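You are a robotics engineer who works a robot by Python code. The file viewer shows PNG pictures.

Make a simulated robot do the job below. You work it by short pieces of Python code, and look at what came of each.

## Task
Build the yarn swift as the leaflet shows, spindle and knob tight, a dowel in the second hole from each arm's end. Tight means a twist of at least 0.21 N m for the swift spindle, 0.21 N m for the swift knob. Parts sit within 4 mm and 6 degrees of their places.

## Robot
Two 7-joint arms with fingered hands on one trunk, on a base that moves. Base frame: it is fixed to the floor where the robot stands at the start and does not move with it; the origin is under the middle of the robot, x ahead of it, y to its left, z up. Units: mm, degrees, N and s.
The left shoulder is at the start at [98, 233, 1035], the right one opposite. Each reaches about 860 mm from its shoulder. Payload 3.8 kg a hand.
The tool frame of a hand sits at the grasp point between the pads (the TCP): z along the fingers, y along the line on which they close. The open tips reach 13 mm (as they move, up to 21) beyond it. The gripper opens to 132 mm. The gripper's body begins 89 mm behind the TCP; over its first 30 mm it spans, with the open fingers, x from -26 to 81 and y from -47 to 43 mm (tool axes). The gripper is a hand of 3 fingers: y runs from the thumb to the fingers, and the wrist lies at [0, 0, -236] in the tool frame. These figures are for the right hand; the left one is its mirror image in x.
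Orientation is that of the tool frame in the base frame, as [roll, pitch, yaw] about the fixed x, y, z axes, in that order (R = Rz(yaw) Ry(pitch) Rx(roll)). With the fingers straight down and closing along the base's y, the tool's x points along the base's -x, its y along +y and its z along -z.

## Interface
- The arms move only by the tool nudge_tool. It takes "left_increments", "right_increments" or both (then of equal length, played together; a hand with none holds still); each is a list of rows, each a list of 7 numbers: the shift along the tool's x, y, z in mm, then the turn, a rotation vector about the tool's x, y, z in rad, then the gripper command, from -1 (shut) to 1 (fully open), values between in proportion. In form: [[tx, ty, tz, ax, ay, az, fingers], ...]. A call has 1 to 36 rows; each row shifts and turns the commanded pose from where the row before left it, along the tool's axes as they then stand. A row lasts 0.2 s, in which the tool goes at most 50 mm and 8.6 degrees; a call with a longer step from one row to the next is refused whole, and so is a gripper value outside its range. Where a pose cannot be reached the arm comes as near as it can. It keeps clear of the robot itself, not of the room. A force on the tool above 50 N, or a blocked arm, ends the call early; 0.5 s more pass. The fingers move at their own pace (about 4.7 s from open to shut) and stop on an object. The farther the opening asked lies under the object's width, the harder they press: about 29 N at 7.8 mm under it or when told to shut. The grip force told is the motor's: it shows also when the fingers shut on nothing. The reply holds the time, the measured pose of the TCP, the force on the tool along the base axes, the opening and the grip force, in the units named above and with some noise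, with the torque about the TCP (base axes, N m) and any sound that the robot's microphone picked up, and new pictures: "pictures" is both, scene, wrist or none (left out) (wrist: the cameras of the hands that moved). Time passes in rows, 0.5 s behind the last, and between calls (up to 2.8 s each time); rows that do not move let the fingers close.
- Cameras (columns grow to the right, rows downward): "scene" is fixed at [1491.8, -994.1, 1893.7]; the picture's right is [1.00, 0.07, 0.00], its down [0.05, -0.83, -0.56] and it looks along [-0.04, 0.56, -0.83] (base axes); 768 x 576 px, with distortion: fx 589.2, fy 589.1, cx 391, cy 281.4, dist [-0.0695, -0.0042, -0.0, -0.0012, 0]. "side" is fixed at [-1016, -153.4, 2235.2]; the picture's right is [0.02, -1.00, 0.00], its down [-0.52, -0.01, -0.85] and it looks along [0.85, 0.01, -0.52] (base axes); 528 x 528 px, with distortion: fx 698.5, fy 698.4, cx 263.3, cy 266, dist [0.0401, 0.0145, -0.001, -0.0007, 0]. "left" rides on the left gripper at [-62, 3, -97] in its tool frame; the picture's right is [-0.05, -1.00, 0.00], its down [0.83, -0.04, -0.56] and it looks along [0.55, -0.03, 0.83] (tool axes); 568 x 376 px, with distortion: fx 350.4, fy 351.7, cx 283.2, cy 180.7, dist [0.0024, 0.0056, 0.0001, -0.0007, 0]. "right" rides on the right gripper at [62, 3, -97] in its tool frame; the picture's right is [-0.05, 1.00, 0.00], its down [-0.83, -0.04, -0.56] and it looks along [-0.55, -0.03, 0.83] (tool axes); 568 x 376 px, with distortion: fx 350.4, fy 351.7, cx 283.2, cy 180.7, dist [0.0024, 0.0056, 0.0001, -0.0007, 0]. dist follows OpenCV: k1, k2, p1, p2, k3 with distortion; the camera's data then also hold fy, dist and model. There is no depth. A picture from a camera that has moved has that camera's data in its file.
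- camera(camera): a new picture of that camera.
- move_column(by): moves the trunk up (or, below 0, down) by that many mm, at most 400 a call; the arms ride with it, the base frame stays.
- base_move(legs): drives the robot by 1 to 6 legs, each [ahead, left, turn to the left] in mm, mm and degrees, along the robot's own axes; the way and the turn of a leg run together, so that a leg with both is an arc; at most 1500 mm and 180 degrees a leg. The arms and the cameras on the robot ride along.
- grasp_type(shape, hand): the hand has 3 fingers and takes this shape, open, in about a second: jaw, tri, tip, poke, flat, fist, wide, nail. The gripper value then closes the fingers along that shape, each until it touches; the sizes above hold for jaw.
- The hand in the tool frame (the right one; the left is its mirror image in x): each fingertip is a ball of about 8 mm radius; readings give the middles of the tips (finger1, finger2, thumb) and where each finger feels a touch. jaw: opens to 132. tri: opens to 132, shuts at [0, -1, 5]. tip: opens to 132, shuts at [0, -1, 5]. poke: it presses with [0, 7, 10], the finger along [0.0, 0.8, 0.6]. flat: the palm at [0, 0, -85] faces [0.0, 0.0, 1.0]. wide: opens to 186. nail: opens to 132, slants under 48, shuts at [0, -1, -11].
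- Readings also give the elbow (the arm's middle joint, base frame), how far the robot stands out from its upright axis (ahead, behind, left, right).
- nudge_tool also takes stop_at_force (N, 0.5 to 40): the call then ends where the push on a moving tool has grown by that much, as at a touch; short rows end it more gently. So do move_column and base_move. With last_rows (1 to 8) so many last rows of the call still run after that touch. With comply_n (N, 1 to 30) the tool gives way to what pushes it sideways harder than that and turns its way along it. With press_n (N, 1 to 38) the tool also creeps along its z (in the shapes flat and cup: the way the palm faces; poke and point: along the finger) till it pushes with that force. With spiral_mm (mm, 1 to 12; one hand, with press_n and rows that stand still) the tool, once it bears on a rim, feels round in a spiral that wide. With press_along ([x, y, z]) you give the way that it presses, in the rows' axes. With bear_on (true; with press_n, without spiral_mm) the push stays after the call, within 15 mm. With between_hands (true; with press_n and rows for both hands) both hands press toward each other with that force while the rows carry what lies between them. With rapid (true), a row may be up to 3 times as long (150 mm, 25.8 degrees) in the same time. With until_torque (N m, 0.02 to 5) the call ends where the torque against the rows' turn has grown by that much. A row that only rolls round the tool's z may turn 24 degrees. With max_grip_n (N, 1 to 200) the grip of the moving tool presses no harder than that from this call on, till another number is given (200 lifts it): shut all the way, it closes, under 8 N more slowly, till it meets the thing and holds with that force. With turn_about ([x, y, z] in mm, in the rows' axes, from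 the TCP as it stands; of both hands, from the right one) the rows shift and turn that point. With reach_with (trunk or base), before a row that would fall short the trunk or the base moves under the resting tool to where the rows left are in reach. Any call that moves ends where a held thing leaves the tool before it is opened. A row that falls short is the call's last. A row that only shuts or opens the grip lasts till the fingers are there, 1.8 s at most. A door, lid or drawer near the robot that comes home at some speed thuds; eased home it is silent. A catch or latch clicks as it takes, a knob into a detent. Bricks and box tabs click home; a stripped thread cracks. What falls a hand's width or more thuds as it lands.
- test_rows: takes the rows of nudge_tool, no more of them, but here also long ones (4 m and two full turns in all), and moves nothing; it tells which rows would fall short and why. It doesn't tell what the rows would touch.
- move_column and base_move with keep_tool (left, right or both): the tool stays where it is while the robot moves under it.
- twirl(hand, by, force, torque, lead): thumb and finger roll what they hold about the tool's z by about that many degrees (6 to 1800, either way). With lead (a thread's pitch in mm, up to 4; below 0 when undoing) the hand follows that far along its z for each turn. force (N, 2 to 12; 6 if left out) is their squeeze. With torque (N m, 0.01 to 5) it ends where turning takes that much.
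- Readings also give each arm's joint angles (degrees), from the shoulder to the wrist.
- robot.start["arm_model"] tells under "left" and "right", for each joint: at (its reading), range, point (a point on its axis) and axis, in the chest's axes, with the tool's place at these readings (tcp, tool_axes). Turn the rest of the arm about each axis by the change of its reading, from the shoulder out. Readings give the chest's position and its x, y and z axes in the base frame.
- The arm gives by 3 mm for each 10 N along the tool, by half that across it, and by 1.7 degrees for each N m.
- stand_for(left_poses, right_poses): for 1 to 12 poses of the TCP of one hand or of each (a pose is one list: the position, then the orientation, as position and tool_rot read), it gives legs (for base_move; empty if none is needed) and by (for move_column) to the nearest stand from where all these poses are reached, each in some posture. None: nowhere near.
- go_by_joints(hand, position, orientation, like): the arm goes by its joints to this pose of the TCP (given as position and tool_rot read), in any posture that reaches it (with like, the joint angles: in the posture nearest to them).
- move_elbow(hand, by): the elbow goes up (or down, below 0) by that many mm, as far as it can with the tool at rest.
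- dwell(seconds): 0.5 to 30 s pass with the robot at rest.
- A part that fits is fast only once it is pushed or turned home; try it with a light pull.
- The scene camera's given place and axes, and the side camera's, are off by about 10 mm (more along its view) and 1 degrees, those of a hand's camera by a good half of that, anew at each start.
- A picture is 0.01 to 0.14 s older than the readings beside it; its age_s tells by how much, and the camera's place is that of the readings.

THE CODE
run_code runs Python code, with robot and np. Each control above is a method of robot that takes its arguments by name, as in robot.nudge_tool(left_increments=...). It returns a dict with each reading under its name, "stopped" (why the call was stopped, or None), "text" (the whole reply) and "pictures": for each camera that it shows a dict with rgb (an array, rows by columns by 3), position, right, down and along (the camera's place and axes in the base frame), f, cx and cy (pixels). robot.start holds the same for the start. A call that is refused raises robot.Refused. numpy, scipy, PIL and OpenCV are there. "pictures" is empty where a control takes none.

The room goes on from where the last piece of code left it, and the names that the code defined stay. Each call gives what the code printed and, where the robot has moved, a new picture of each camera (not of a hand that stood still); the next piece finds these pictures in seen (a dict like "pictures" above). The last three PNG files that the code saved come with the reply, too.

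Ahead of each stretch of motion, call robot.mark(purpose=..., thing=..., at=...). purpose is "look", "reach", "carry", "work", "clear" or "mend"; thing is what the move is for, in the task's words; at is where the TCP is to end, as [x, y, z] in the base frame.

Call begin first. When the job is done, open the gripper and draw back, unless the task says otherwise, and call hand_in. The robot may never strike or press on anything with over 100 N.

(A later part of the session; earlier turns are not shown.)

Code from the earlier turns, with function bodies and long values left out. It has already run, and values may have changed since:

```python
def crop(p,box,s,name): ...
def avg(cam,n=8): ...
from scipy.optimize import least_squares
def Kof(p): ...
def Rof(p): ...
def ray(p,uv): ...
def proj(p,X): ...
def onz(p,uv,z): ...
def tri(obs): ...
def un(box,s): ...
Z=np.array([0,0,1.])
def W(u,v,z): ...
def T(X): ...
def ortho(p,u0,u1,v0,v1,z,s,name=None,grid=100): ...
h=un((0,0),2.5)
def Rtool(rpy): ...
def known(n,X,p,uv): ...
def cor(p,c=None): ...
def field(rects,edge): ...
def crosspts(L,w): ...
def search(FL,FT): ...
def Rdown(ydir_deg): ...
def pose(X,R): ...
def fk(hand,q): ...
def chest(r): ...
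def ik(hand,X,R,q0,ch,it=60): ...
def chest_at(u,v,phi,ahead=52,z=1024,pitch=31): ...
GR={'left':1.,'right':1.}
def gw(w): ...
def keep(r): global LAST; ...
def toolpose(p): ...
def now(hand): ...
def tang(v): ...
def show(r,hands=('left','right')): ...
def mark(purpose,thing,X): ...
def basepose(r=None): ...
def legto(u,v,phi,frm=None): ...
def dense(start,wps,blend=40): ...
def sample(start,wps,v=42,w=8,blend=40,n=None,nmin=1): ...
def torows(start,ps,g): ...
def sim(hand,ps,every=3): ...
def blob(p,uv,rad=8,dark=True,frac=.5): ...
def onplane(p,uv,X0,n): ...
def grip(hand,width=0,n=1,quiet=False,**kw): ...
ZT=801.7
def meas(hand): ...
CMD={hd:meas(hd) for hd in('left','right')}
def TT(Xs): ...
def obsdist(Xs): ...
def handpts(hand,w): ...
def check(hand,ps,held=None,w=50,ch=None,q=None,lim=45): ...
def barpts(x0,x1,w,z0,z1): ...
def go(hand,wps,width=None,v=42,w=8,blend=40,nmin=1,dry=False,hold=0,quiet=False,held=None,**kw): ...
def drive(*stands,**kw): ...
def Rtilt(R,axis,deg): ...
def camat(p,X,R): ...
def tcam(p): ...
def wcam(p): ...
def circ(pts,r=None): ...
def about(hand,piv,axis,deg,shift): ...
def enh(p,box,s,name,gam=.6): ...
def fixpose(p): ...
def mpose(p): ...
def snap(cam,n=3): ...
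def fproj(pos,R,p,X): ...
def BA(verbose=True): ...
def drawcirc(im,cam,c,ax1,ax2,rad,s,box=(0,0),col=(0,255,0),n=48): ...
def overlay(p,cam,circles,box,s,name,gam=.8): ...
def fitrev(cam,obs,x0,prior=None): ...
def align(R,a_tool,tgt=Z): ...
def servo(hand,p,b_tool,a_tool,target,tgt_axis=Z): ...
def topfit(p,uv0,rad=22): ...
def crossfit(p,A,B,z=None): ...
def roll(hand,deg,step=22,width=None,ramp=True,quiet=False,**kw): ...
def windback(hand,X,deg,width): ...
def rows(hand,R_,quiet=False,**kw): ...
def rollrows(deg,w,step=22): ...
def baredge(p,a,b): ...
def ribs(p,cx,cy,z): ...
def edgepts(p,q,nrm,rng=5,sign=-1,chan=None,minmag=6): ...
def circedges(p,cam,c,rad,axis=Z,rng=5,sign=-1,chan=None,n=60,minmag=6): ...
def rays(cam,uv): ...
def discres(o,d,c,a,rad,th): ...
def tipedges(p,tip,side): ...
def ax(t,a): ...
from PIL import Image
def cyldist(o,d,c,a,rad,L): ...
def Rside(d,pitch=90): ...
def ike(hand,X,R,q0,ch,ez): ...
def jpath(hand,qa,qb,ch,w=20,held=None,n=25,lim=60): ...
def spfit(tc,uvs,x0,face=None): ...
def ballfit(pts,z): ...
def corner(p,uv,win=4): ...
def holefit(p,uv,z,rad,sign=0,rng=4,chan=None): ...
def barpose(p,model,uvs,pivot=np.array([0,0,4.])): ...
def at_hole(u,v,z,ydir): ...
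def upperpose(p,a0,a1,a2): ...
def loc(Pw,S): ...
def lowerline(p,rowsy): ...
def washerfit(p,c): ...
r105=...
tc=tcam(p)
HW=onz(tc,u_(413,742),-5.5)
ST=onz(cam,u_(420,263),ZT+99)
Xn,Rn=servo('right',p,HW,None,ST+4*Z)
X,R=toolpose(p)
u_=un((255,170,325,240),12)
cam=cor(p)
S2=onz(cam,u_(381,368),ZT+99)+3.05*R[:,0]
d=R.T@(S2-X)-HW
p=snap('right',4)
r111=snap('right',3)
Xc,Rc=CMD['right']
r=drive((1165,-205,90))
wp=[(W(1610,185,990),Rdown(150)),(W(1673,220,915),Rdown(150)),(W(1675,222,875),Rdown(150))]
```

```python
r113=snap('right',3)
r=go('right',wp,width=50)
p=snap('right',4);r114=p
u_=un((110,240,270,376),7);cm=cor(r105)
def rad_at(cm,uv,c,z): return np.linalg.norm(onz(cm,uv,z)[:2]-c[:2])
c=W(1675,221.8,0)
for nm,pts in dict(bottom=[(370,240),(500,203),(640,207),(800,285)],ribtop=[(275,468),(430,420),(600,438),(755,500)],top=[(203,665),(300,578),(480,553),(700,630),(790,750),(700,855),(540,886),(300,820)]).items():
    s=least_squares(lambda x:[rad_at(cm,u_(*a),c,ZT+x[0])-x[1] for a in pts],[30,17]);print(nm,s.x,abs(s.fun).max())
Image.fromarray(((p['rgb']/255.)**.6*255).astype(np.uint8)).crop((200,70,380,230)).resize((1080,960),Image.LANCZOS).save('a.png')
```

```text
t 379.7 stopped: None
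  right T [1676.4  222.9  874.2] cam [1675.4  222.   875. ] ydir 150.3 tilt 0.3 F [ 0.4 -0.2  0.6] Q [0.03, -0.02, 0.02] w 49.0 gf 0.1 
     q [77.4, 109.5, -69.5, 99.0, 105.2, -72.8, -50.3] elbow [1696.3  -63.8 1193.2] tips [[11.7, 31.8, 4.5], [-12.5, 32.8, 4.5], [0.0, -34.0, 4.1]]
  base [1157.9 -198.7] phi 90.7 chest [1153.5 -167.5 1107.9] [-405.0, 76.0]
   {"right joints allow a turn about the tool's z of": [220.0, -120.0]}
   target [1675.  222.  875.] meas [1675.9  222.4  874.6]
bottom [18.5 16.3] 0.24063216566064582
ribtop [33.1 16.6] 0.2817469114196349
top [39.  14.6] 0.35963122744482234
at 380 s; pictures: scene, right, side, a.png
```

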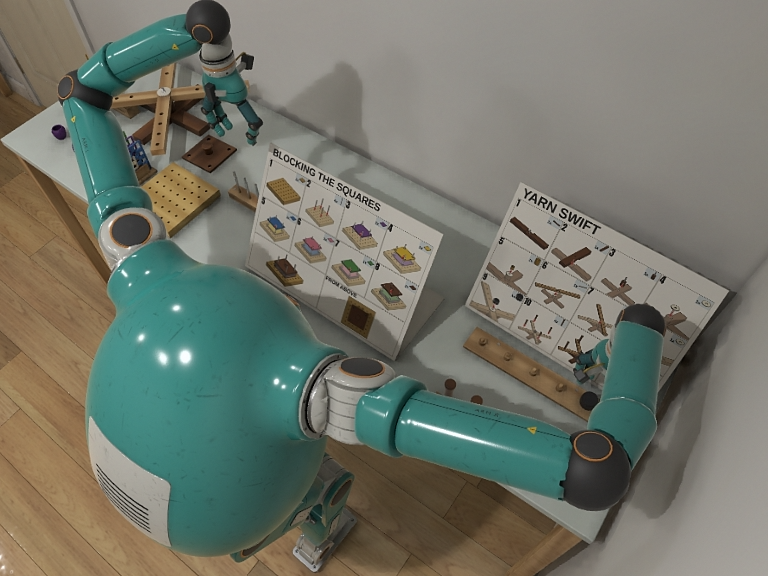

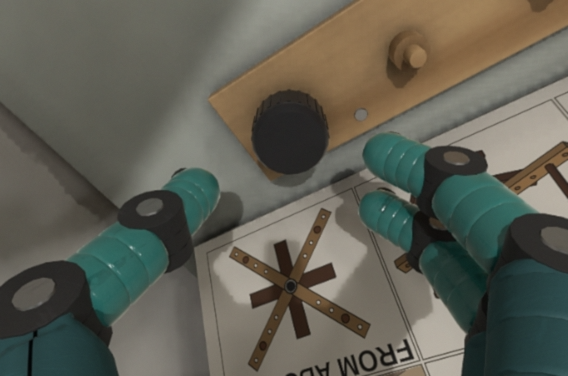

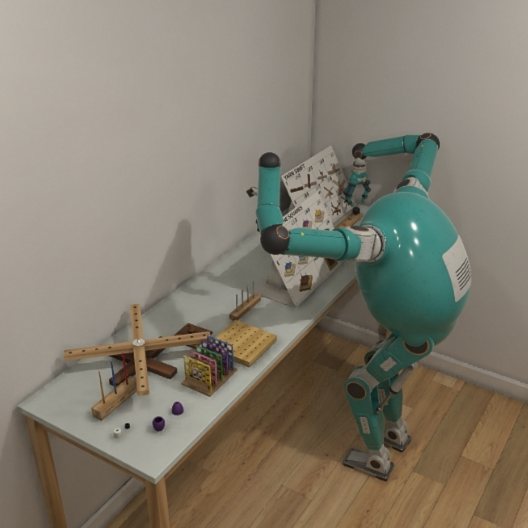

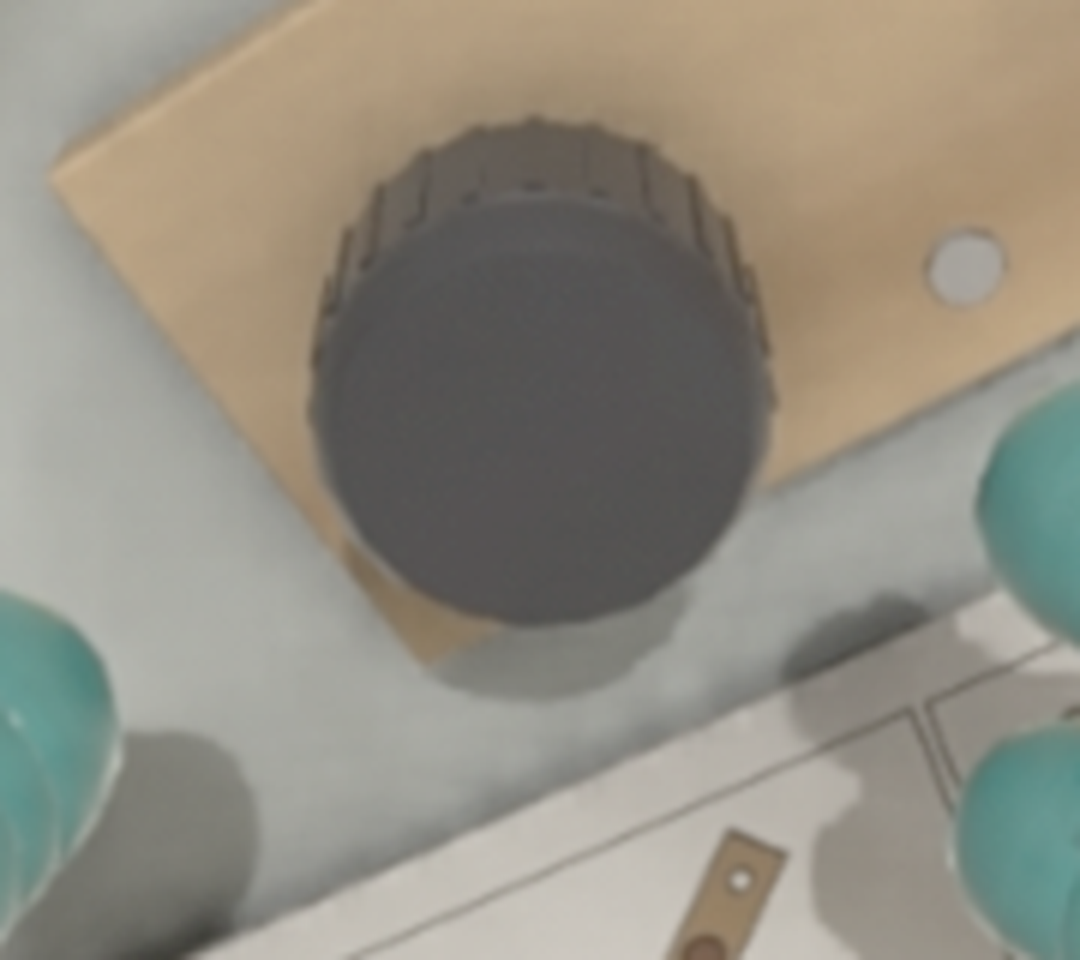

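```python
u_=un((200,70,380,230),6);cam=cor(p)
cc,rr=circ([onz(cam,u_(*a),ZT+39) for a in[(400,305),(540,252),(690,305),(755,440),(700,570),(620,615),(540,627),(440,608),(375,560),(330,440)]]);print(T([*cc,0]),rr)
c2,e_=circ([onz(cam,u_(*a),ZT+33) for a in[(316,368),(363,268),(470,201),(535,187),(660,218),(748,300),(776,400)]],16.4);print(T([*c2,0]),e_)
Xn,Rn=servo('right',p,np.array([0,0,0]),None,np.r_[(cc+c2)/2,833.])
r=go('right',[(Xn+18*Z,Rn),(Xn,Rn)],v=14,blend=10)
p=snap('right',3);r115=p
r=grip('right',0,n=2,max_grip_n=20)
p=snap('right',4);r116=p
def gam(p,box,s,name,g=.6): crop(((p['rgb']/255.)**g*255).astype(np.uint8),box,s,name)
gam(r115,(190,110,390,290),5,'a.png');gam(p,(190,110,390,290),5,'b.png')
```

```text
[1675.2  221.6    0. ] 14.823522015059677
[1674.7  221.2    0. ] 0.34230313261016576
t 381.1 stopped: None
  right T [1673.9  220.9  832.9] cam [1674.3  220.9  834.8] ydir 150.4 tilt 0.3 F [0.2 0.9 0.4] Q [-0.03, 0.01, 0.02] w 49.0 gf 0.0 
     q [73.8, 107.2, -71.5, 99.1, 103.3, -66.9, -49.5] elbow [1697.2  -56.  1181.3] tips [[11.7, 31.8, 4.5], [-12.5, 32.8, 4.5], [0.0, -34.0, 4.1]]
  base [1157.9 -198.7] phi 90.7 chest [1153.5 -167.4 1107.9] [-405.0, 76.0]
   {"right joints allow a turn about the tool's z of": [220.0, -120.0]}
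   target [1674.1  221.   833.4] meas [1674.1  220.9  833.9]
t 382.9 stopped: None
  right T [1674.4  220.5  834.1] cam [1674.9  220.6  834.9] ydir 150.3 tilt 0.2 F [ 0.5 -0.1  0.2] Q [-0.03, -0.03, -0.04] w 24.5 gf 19.9 
     q [73.7, 107.3, -71.5, 99.1, 103.3, -66.9, -49.5] elbow [1696.4  -56.1 1181.5] tips [[12.9, 19.2, 5.1], [-11.5, 19.7, 5.9], [-0.5, -21.8, 3.9]]
  base [1157.9 -198.7] phi 90.7 chest [1153.6 -167.5 1107.9] [-405.0, 76.0]
   {'left_mean force': [-0.02, -0.08, -0.09], 'right_mean force': [0.13, -0.2, 0.2], 'right_touch': [[8.1, 15.0, 4.9], [-8.9, 14.4, 4.6], [0.9, -15.5, 4.6]], "right joints allow a turn about the tool's z of": [220.0, -120.0]}
at 383 s; pictures: scene, right, side, a.png, b.png
```

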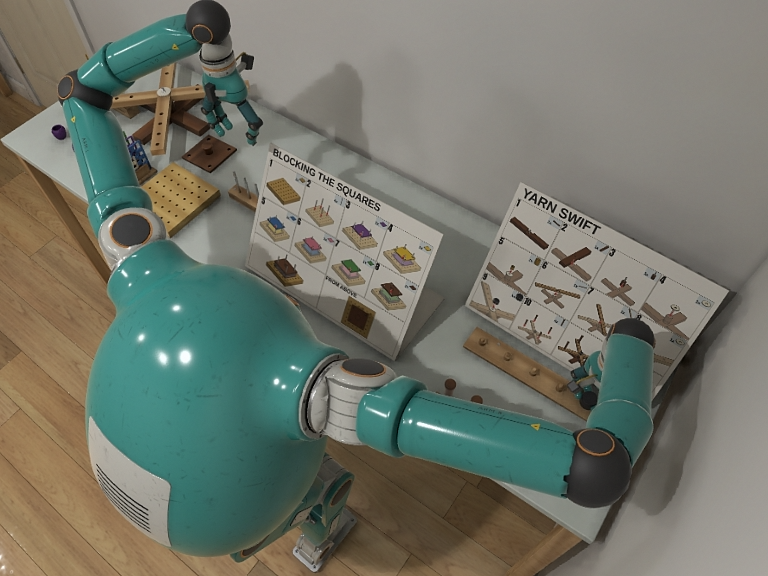

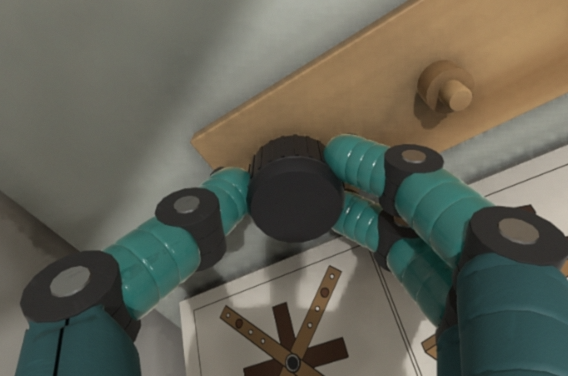

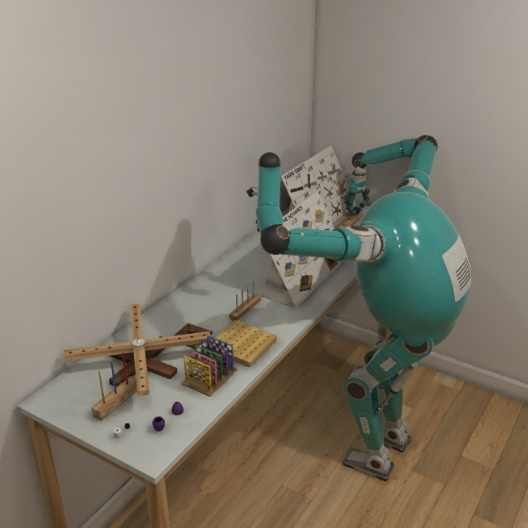

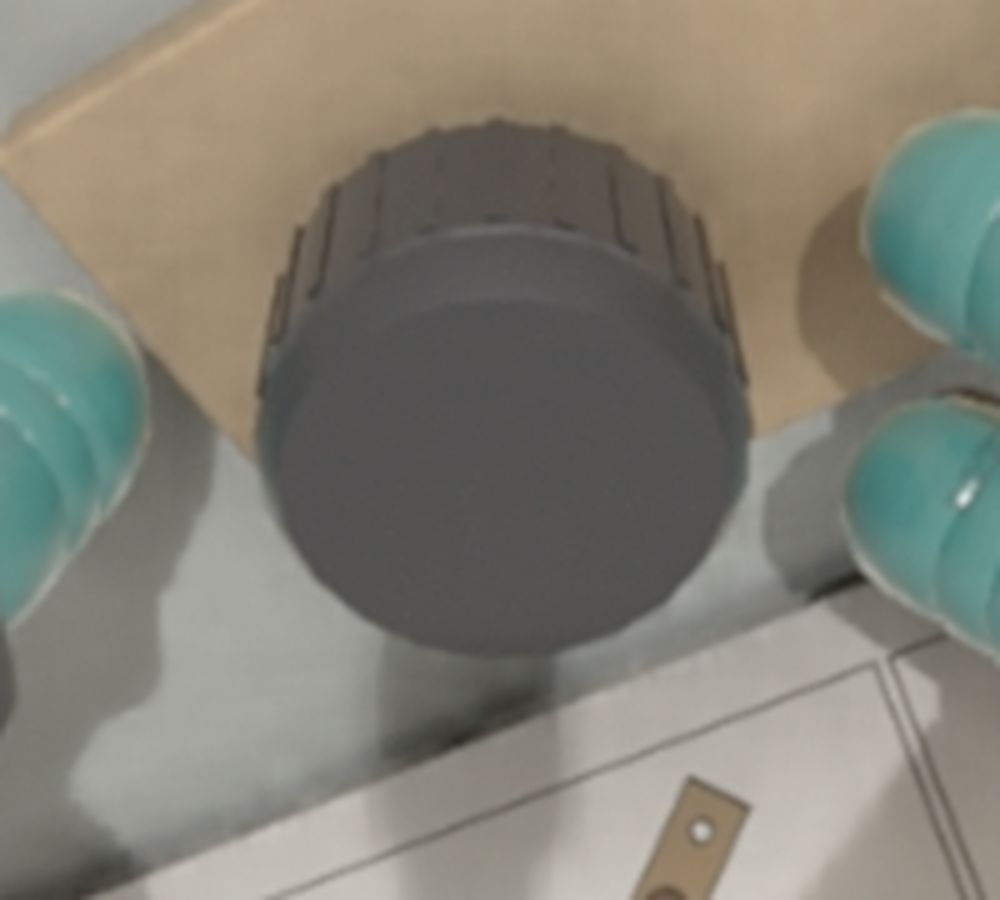

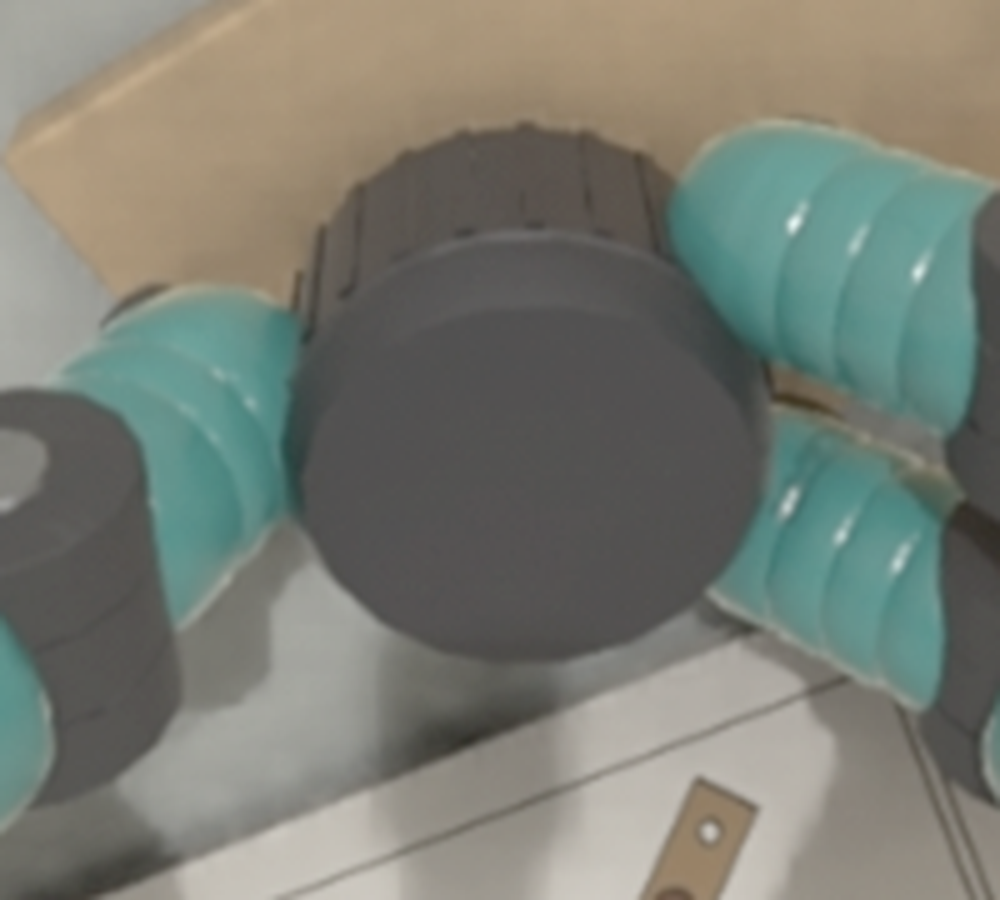

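```python
mark('carry','swift knob',W(347.3,349.8,908))
Xc,Rc=CMD['right']
r=rows('right',[[0,-.3,-3,0,0,0,0],[0,0,-6,0,0,0,0],[0,0,-10,0,0,0,0],[0,0,-10,0,0,0,0]],quiet=True);print(r['stopped'],r.get('right_touch'))
r=go('right',[(W(1668,212,925),Rdown(160)),(W(1600,175,995),Rdown(190)),(W(1445,112,1020),Rdown(225))],v=38,w=8.4)
if not r['stopped'] and 'right_touch' in r:
    r=drive((405,-196,90))
    if not r['stopped'] and 'right_touch' in r:
        r=go('right',[(W(420,310,1015),Rdown(290)),(W(347,349.5,985),Rdown(315))],blend=60,v=38,w=8.4)
        p=snap('right',4);r117=p;crop(p,(0,0,568,376),2.5,'a.png');gam(p,(220,80,360,260),6,'b.png')
```

```text
None [[7.8, 14.7, 5.3], [-8.6, 14.6, 5.1], [1.4, -15.2, 3.5]]
t 387.0 stopped: None
  right T [1444.7  110.7 1018.4] cam [1446.4  107.8 1018.6] ydir -134.7 tilt 0.0 F [0.5 0.2 0.4] Q [0.03, 0.02, 0.02] w 24.5 gf 20.2 
     q [100.2, 108.1, -49.3, 138.5, 120.9, -94.8, -74.9] elbow [1687.5  -56.7 1214.8] tips [[12.9, 19.2, 5.1], [-11.5, 19.7, 5.9], [-0.8, -19.7, 3.7]]
  base [1157.9 -198.7] phi 90.7 chest [1152.5 -168.6 1109.1] [-405.0, 76.0]
   {'right_touch': [[7.9, 15.2, 5.0], [-8.7, 14.2, 5.5], [1.4, -15.2, 4.7]], "right joints allow a turn about the tool's z of": [240.0, -90.0]}
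   target [1445.  112. 1020.] meas [1445.6  109.3 1018.5]
t 394.1 stopped: None
  left T [ 116.6  191.8 1115.6] cam [ 116.4  191.3 1116.7] ydir -176.6 tilt 0.1 F [ 0.2  0.  -0.8] Q [-0.03, -0.01, -0.02] w 51.9 gf 0.0 
     q [112.1, 89.7, -47.5, 113.8, -59.6, 114.6, -25.7] elbow [-104.1   42.2 1215.3] tips [[-12.7, 32.8, 5.1], [11.9, 33.5, 5.4], [0.1, -34.7, 4.4]]
  right T [ 699.2  110.3 1018.4] cam [ 700.2  109.9 1019.4] ydir -136.1 tilt 0.1 F [ 0.2 -0.3  0.5] Q [0.01, 0.01, 0.03] w 24.5 gf 19.9 
     q [100.1, 108.1, -49.4, 138.3, 121.0, -94.8, -74.9] elbow [ 938.7  -65.2 1213.1] tips [[12.9, 19.2, 5.1], [-11.5, 19.7, 5.9], [0.2, -21.2, 3.8]]
  base [ 398.3 -195.5] phi 89.0 chest [ 399.6 -163.  1107.2] [-406.0, 75.0]
   {'right_touch': [[8.3, 15.4, 5.1], [-8.8, 15.7, 4.6], [0.8, -15.1, 4.4]]}
t 397.3 stopped: None
  right T [347.  347.8 983.3] cam [347.  349.4 985.1] ydir -44.9 tilt 0.2 F [ 0.4  0.3 -0.6] Q [0.04, -0.0, 0.0] w 24.5 gf 20.1 
     q [120.1, 24.6, -68.1, 64.0, 94.0, -99.5, -159.6] elbow [ 599.5  201.  1168.1] tips [[12.9, 19.2, 5.1], [-11.5, 19.7, 5.9], [0.2, -21.2, 3.8]]
  base [ 398.2 -195.6] phi 89.0 chest [ 399.1 -163.  1107.2] [-406.0, 75.0]
   {'right_touch': [[8.0, 15.3, 5.3], [-9.2, 15.0, 5.3], [0.5, -14.7, 3.6]], "right joints allow a turn about the tool's z of": [330.0, -10.0]}
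   target [347.  349.5 985. ] meas [347.  348.6 984.2]
at 397 s; pictures: scene, right, left, side, a.png, b.png
```

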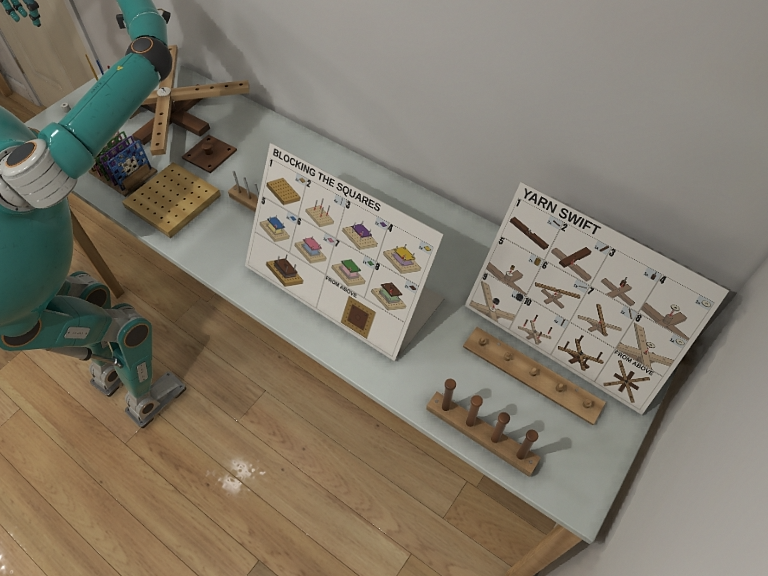

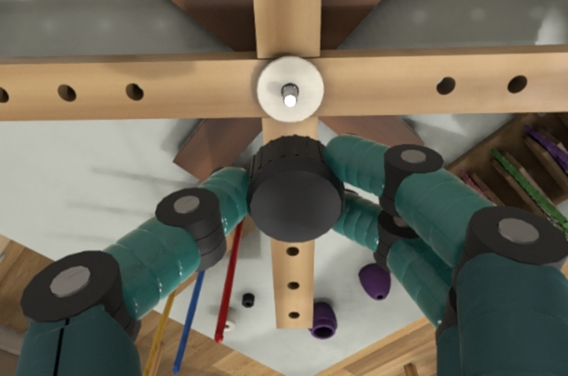

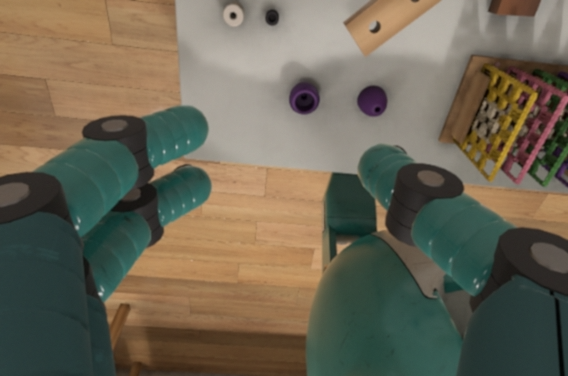

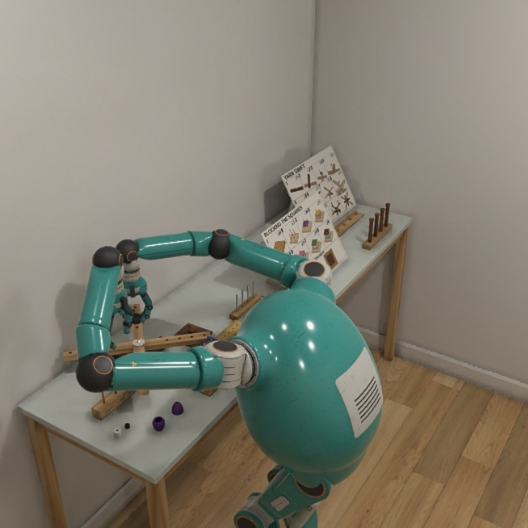

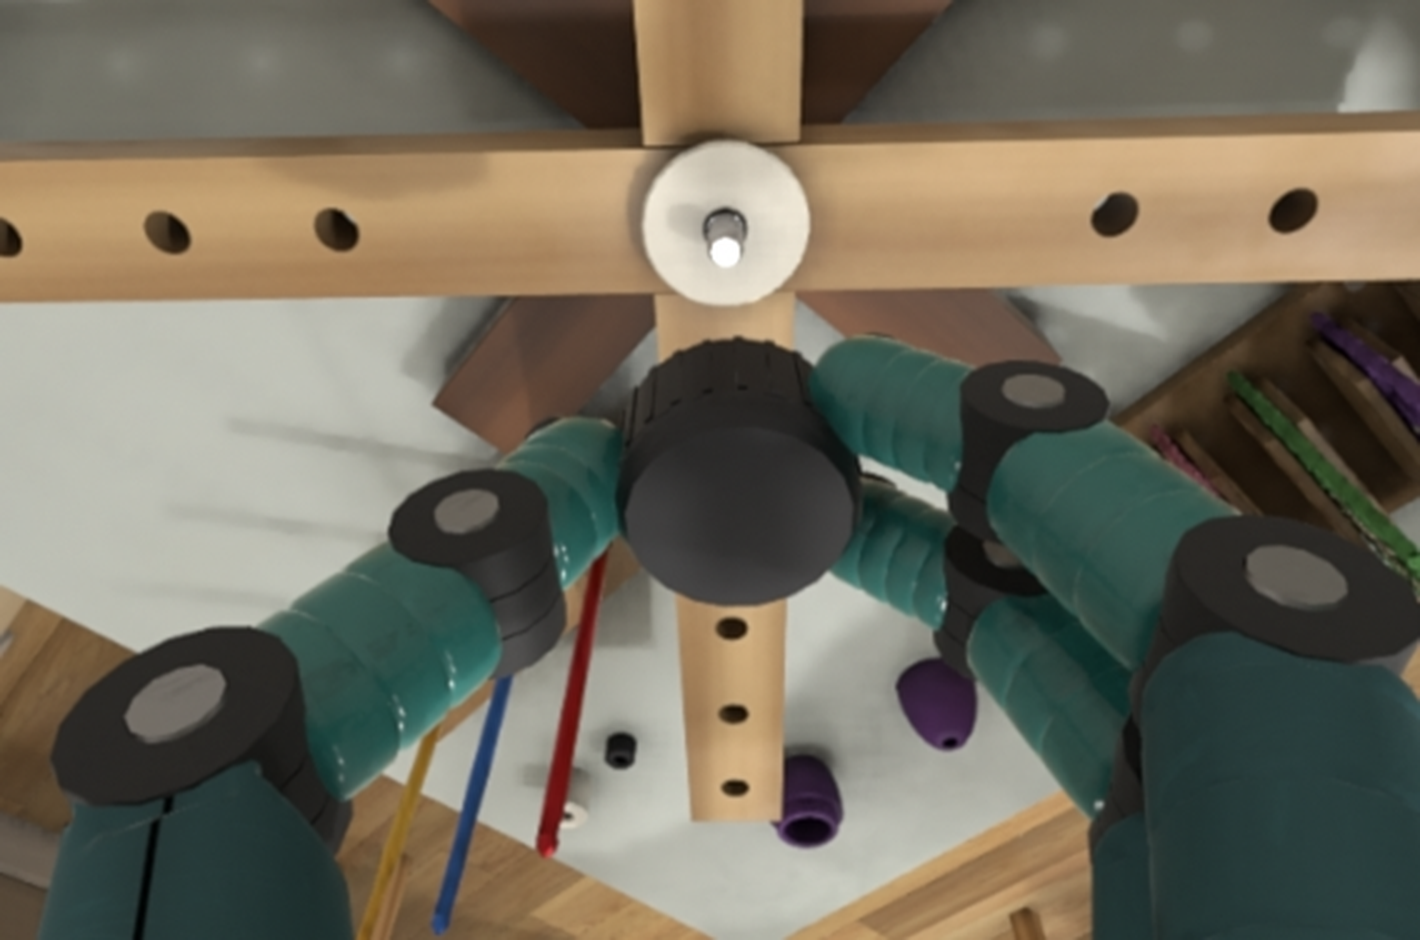

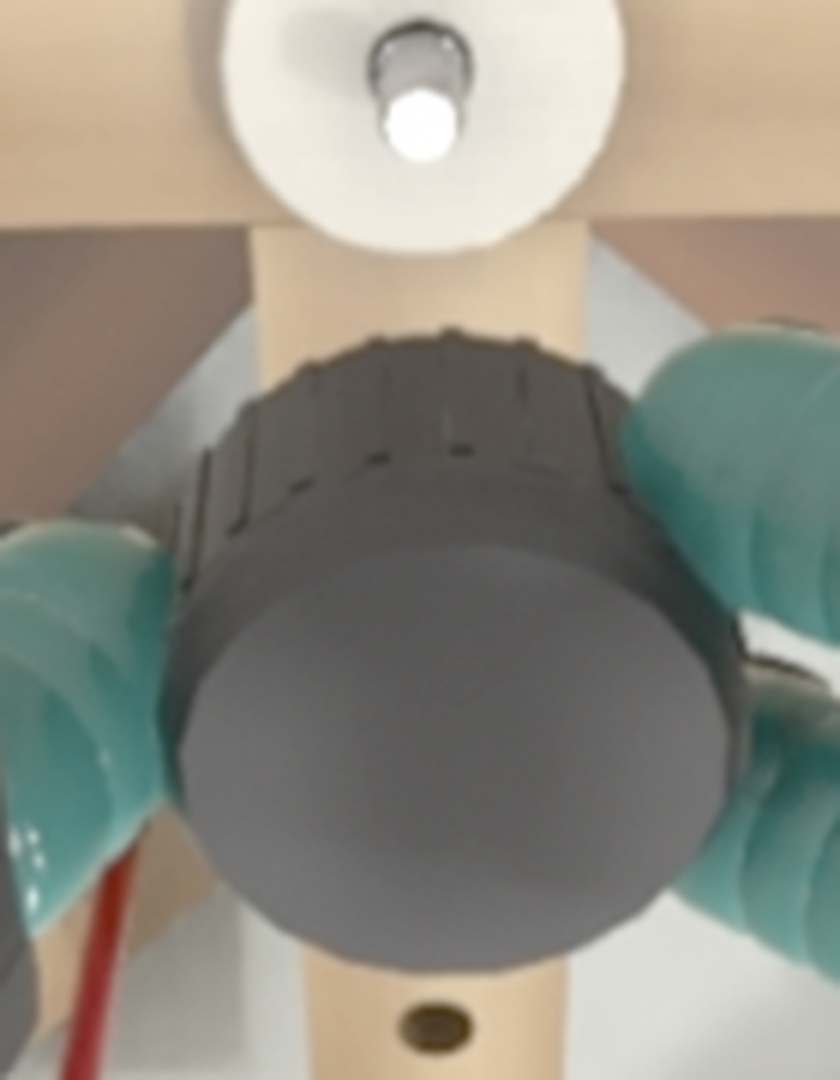

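```python
u_=un((220,80,360,260),6);tc=tcam(p);cam=cor(p);X,R=toolpose(p)
ct,rt=circ([onz(tc,u_(*a),-6.5) for a in[(182,750),(215,655),(310,578),(490,545),(620,590),(705,675),(731,770),(670,890),(560,958),(455,975),(330,952),(220,872)]])
cb,eb=circ([onz(tc,u_(*a),14) for a in[(205,450),(247,404),(312,362),(380,338),(450,327),(522,338),(592,364)]],16.4)
cm_,em=circ([onz(tc,u_(*a),-.5) for a in[(187,585),(238,528),(302,486),(376,459),(461,450),(622,490),(740,640)]],16.4)
print(ct,rt,cm_,em,cb,eb)
# reference: the knob upright on its peg
t5=tcam(r115);u5=un((190,110,390,290),5)
print(circ([onz(t5,u5(*a),-6.5) for a in[(280,470),(330,360),(420,308),(510,298),(620,325),(715,410),(733,480),(675,598),(590,645),(505,657),(400,638),(312,570)]]),circ([onz(t5,u5(*a),14) for a in[(298,228),(332,186),(378,152),(435,129),(497,119),(560,126),(617,145),(665,178),(700,215)]],16.4))
ST=onz(cam,u_(421,125),ZT+99);print(T(ST),R.T@(ST-X))
AH=np.array([onz(cam,blob(p,h(*a),rad=13),ZT+81.1) for a in[(168,232),(1293,210)]]);print(TT(AH),np.linalg.norm(AH[1]-AH[0]),T(AH.mean(0)),tang(AH[0]-AH[1]))
KB=np.r_[(cb+cm_)/2,14.3]
Xn,Rn=servo('right',p,KB,None,ST+3*Z)
r=go('right',[(Xn,Rn)],v=22)
p=snap('right',4);r118=p;crop(p,(0,0,568,376),2.5,'a.png')
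```

```text
[-1.3  1.6] 14.901869852900104 [-0.6  1.7] 0.24327687146376675 [-0.8  1.3] 0.24493304899725743
(array([-0.7,  0.1]), np.float64(14.854530985187855)) (array([-0.3,  0.1]), np.float64(0.3154088876594976))
[348.5 349.3 900.7] [ 1.4  0.7 83.5]
[[258.1 443.5  81.1]
 [438.9 256.   81.1]] 260.4645533164347 [348.5 349.8 882.8] 133.95423086656825
t 398.7 stopped: None
  right T [345.2 351.4 917.1] cam [347.  351.6 917.9] ydir -44.9 tilt 0.3 F [-0.5  0.2 -0.8] Q [-0.01, 0.03, 0.02] w 24.5 gf 20.0 
     q [114.7, 24.2, -71.5, 66.4, 91.1, -93.5, -158.8] elbow [ 605.6  204.6 1134.7] tips [[12.9, 19.2, 5.1], [-11.5, 19.7, 5.9], [0.2, -21.2, 3.8]]
  base [ 398.2 -195.5] phi 89.0 chest [ 398.9 -162.1 1107.9] [-406.0, 75.0]
   {'right_touch': [[8.4, 15.7, 5.3], [-8.8, 15.7, 5.2], [0.8, -15.3, 4.6]], "right joints allow a turn about the tool's z of": [330.0, -10.0]}
   target [347.9 351.7 918.8] meas [346.1 351.5 917.5]
at 399 s; pictures: scene, right, side, a.png
```

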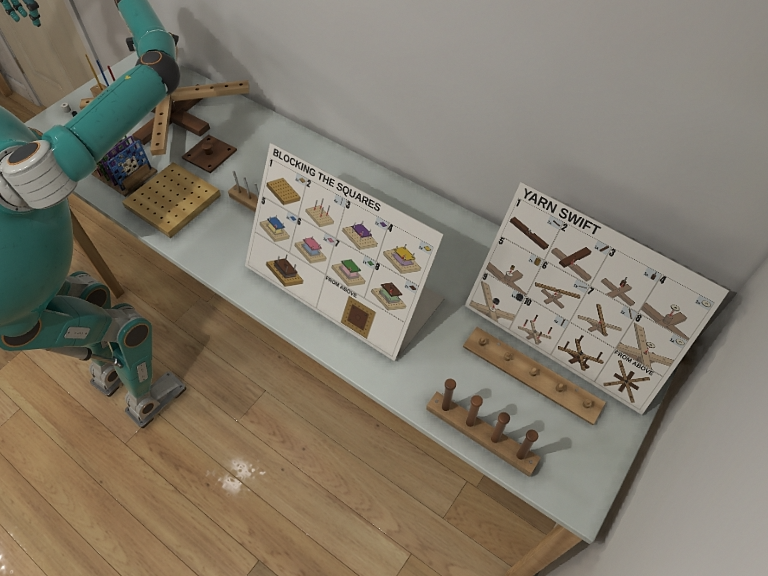

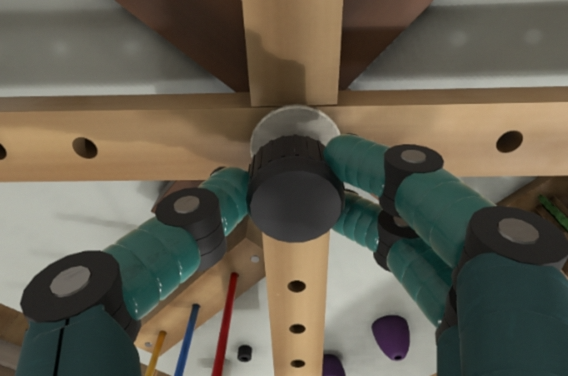

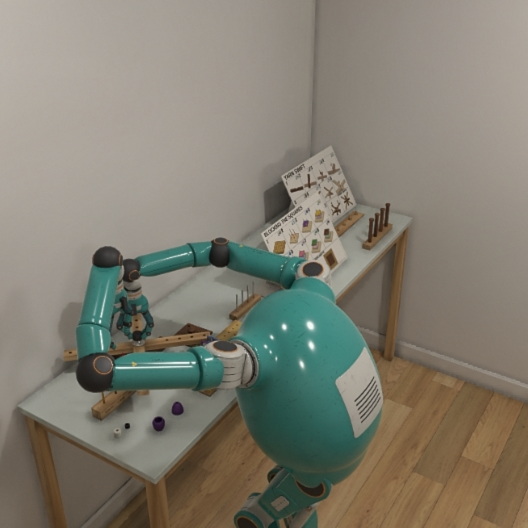

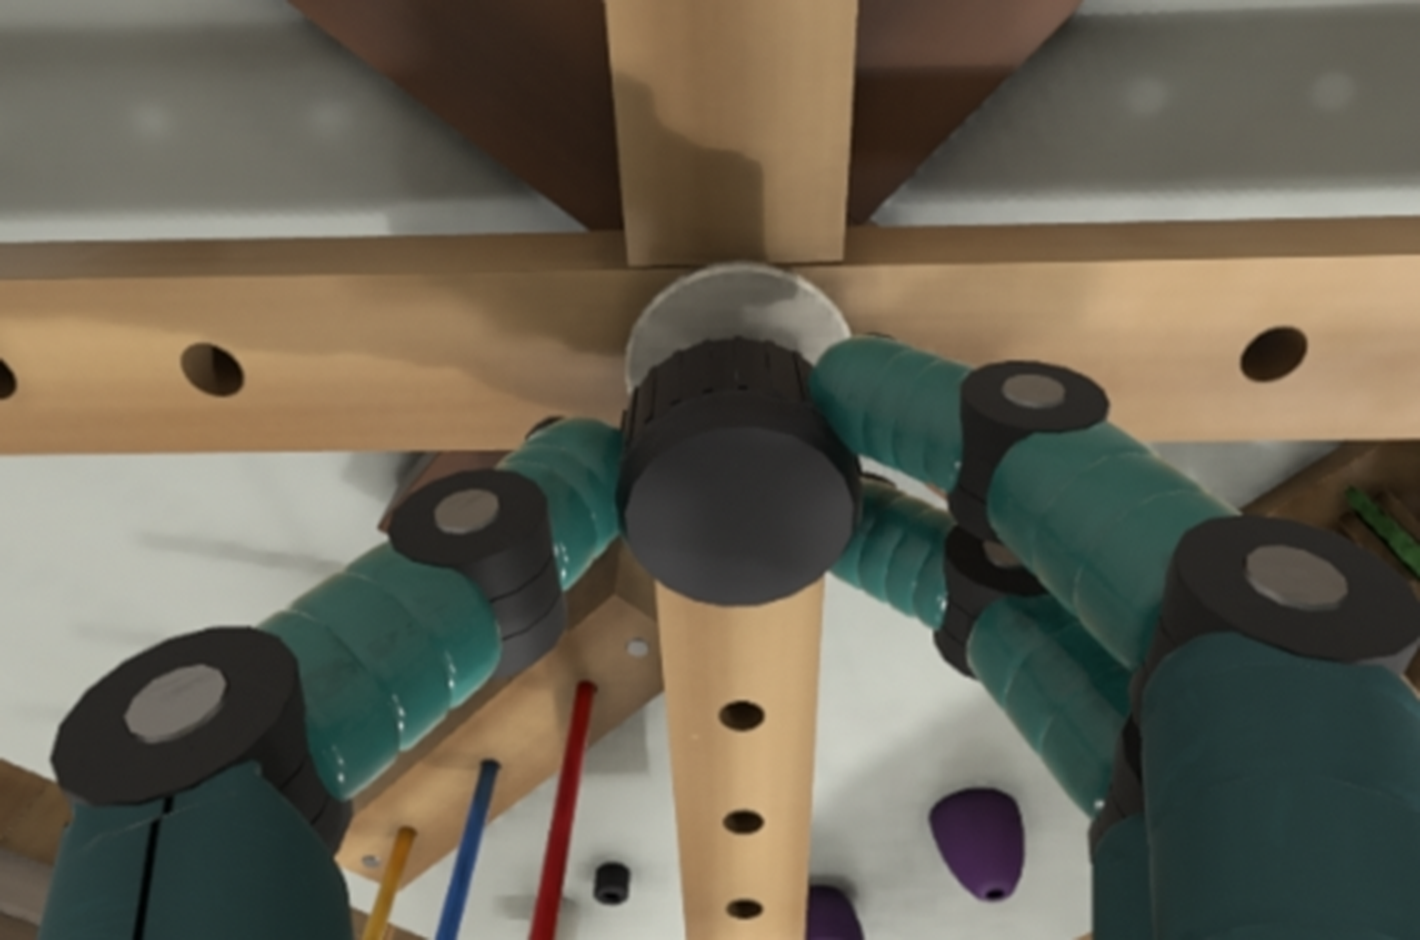

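```python
def armhole(p,uv,z,rad=5.3):
    cm=cor(p);c=onz(cm,uv,z);rng=4
    for it in range(2):
        E=circedges(p,cm,c,rad,sign=1,rng=rng,chan=[1,0,-.3],n=48,minmag=3);Pw=np.array([onz(cm,e_,z) for e_ in E])[:,:2]
        s=least_squares(lambda x:np.linalg.norm(Pw-x[:2],axis=1)-x[2],[c[0],c[1],rad],loss='cauchy',f_scale=.1);c=np.r_[s.x[:2],z];rad=s.x[2];rng=2.5
    return c,rad
def midhole(p,a,b,D=180.):
    A,ra=armhole(p,h(*a),ZT+81.1);B,rb=armhole(p,h(*b),ZT+81.1);o=np.array(cor(p)['position']);k=D/np.linalg.norm(A-B);print(round(ra,2),round(rb,2));return o+k*((A+B)/2-o)
m7=midhole(r117,(336,230),(1115,214));m8=midhole(p,(212,369),(1274,353))
S7=onz(cor(r117),u_(421,125),m7[2]+18);print(TT(m7),TT(S7),TT(m8))
ST=m8+(S7-m7);X,R=toolpose(p);d=R.T@(ST-X)-KB;print(d)
if np.hypot(d[0],d[1])<2.5:
    r=rows('right',[[d[0],d[1],.5,0,0,0,0]]+[[0,0,1.5,0,0,0,0]]*9,stop_at_force=4)
    p=snap('right',4);r119=p;crop(p,(0,0,568,376),2.5,'a.png')
```

```text
5.05 5.15
5.11 5.17
[[348.4 350.1  81.7]] [[348.6 349.5  99.7]] [[347.7 350.4  80.7]]
[0.8 1.1 2.8]
t 400.8 stopped: None
  right T [347.7 350.8 905.8] cam [348.8 350.8 906.6] ydir -45.0 tilt 0.3 F [-1.2 -0.9  2.9] Q [-0.05, -0.09, 0.04] w 24.5 gf 19.8 
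     q [113.5, 24.2, -71.8, 66.9, 90.3, -92.7, -158.7] elbow [ 607.7  204.5 1126.8] tips [[12.9, 19.2, 5.1], [-11.9, 19.0, 4.6], [0.2, -21.2, 3.8]]
  base [ 398.2 -195.5] phi 89.0 chest [ 399.  -162.3 1107.9] [-406.0, 75.0]
   {'right_touch': [[7.7, 15.5, 5.0], [-8.9, 14.4, 4.6], [1.5, -15.3, 4.0]], "right joints allow a turn about the tool's z of": [330.0, -10.0]}
at 401 s; pictures: scene, right, side, a.png
```

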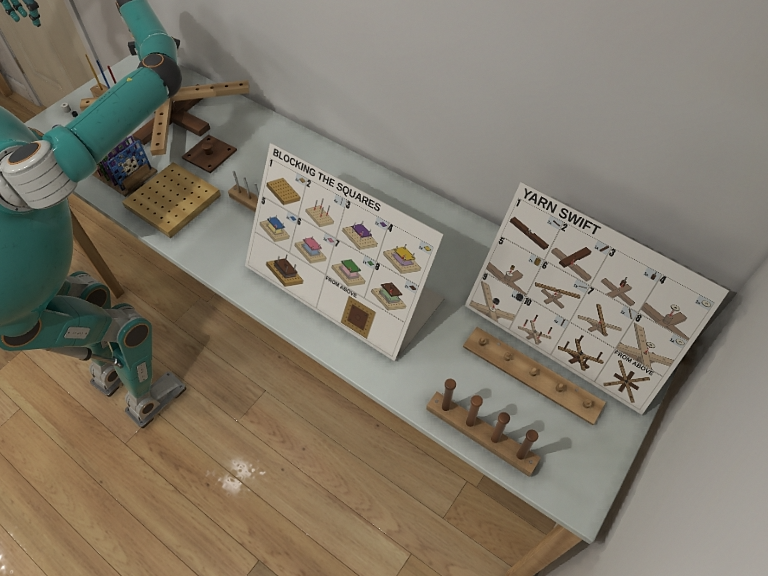

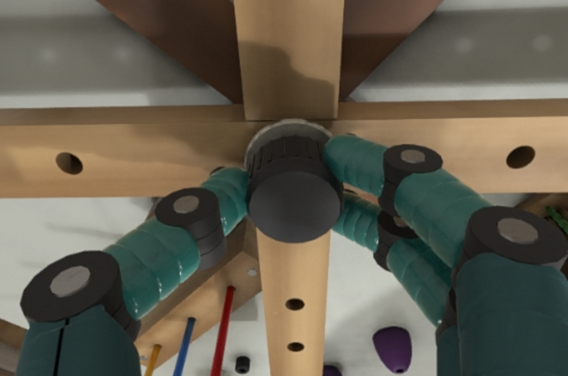

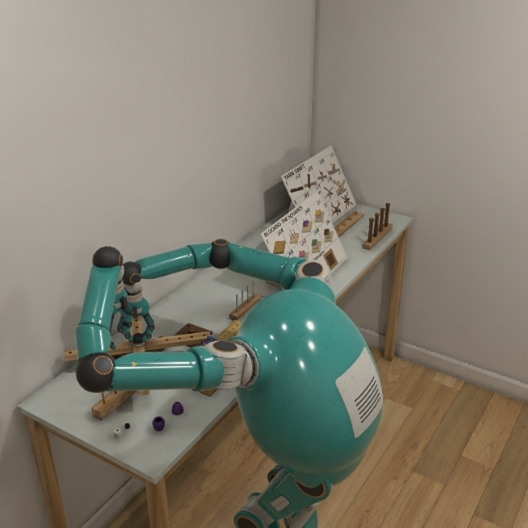

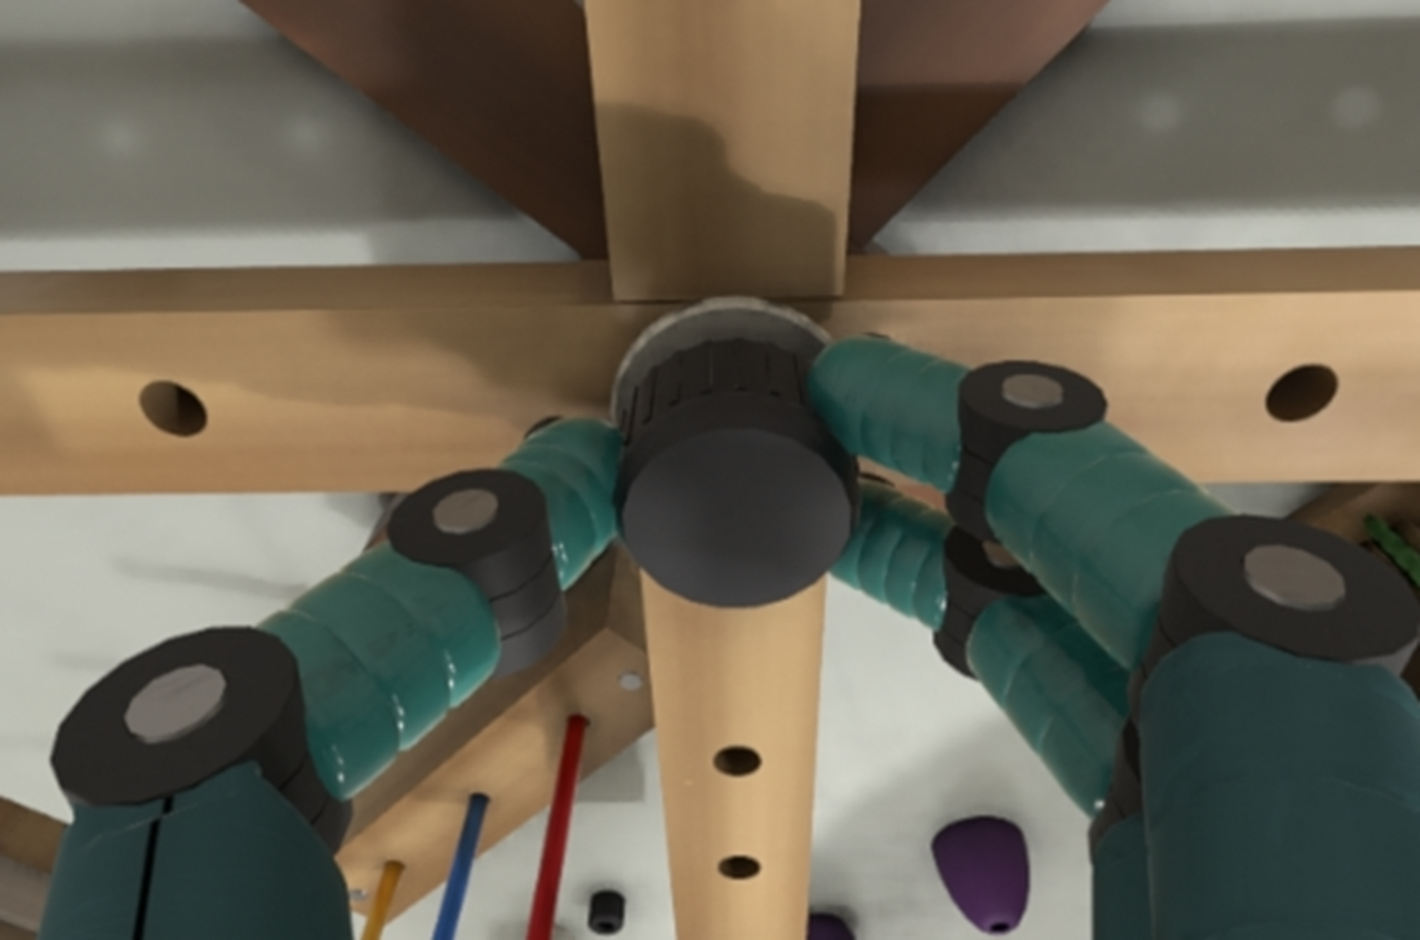

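```python
mark('work','swift knob',W(348,350,901))
r=rows('right',[[-.2,-.2,1.2,0,0,0,0],[0,0,1.3,0,0,0,0]],quiet=True);print(r['stopped'],r['right_wrist_force'])
KA=np.array([-.7,1.25,0]);Xc,Rc=CMD['right'];ctr=Xc+Rc@KA
try:
    r=rows('right',rollrows(315,0),turn_about=[float(v) for v in KA],until_torque=.18)
    if not r['stopped']: CMD['right']=(ctr-CMD['right'][1]@KA,CMD['right'][1])
except robot.Refused as ex_: print('refused',ex_)
p=snap('right',4);r120=p;crop(p,(0,0,568,376),2.5,'a.png')
```

```text
None [-1.1, -0.3, 8.1]
t 405.0 stopped: None
  right T [346.1 349.7 904.5] cam [347.6 351.8 904.8] ydir 0.5 tilt 0.2 F [-1.1 -1.   6. ] Q [-0.02, -0.02, 0.0] w 24.8 gf 20.5 
     q [114.6, 24.4, -74.1, 66.7, 92.3, -91.2, 155.8] elbow [ 606.   199.2 1132.1] tips [[12.9, 19.2, 5.1], [-11.9, 19.0, 4.6], [0.2, -21.2, 3.8]]
  base [ 398.2 -195.5] phi 89.0 chest [ 399.  -162.2 1107.7] [-406.0, 75.0]
   {'right_touch': [[8.2, 15.9, 5.3], [-8.7, 14.8, 4.9], [0.7, -15.0, 3.9]], "right joints allow a turn about the tool's z of": [10.0, -320.0]}
at 405 s; pictures: scene, right, side, a.png
```

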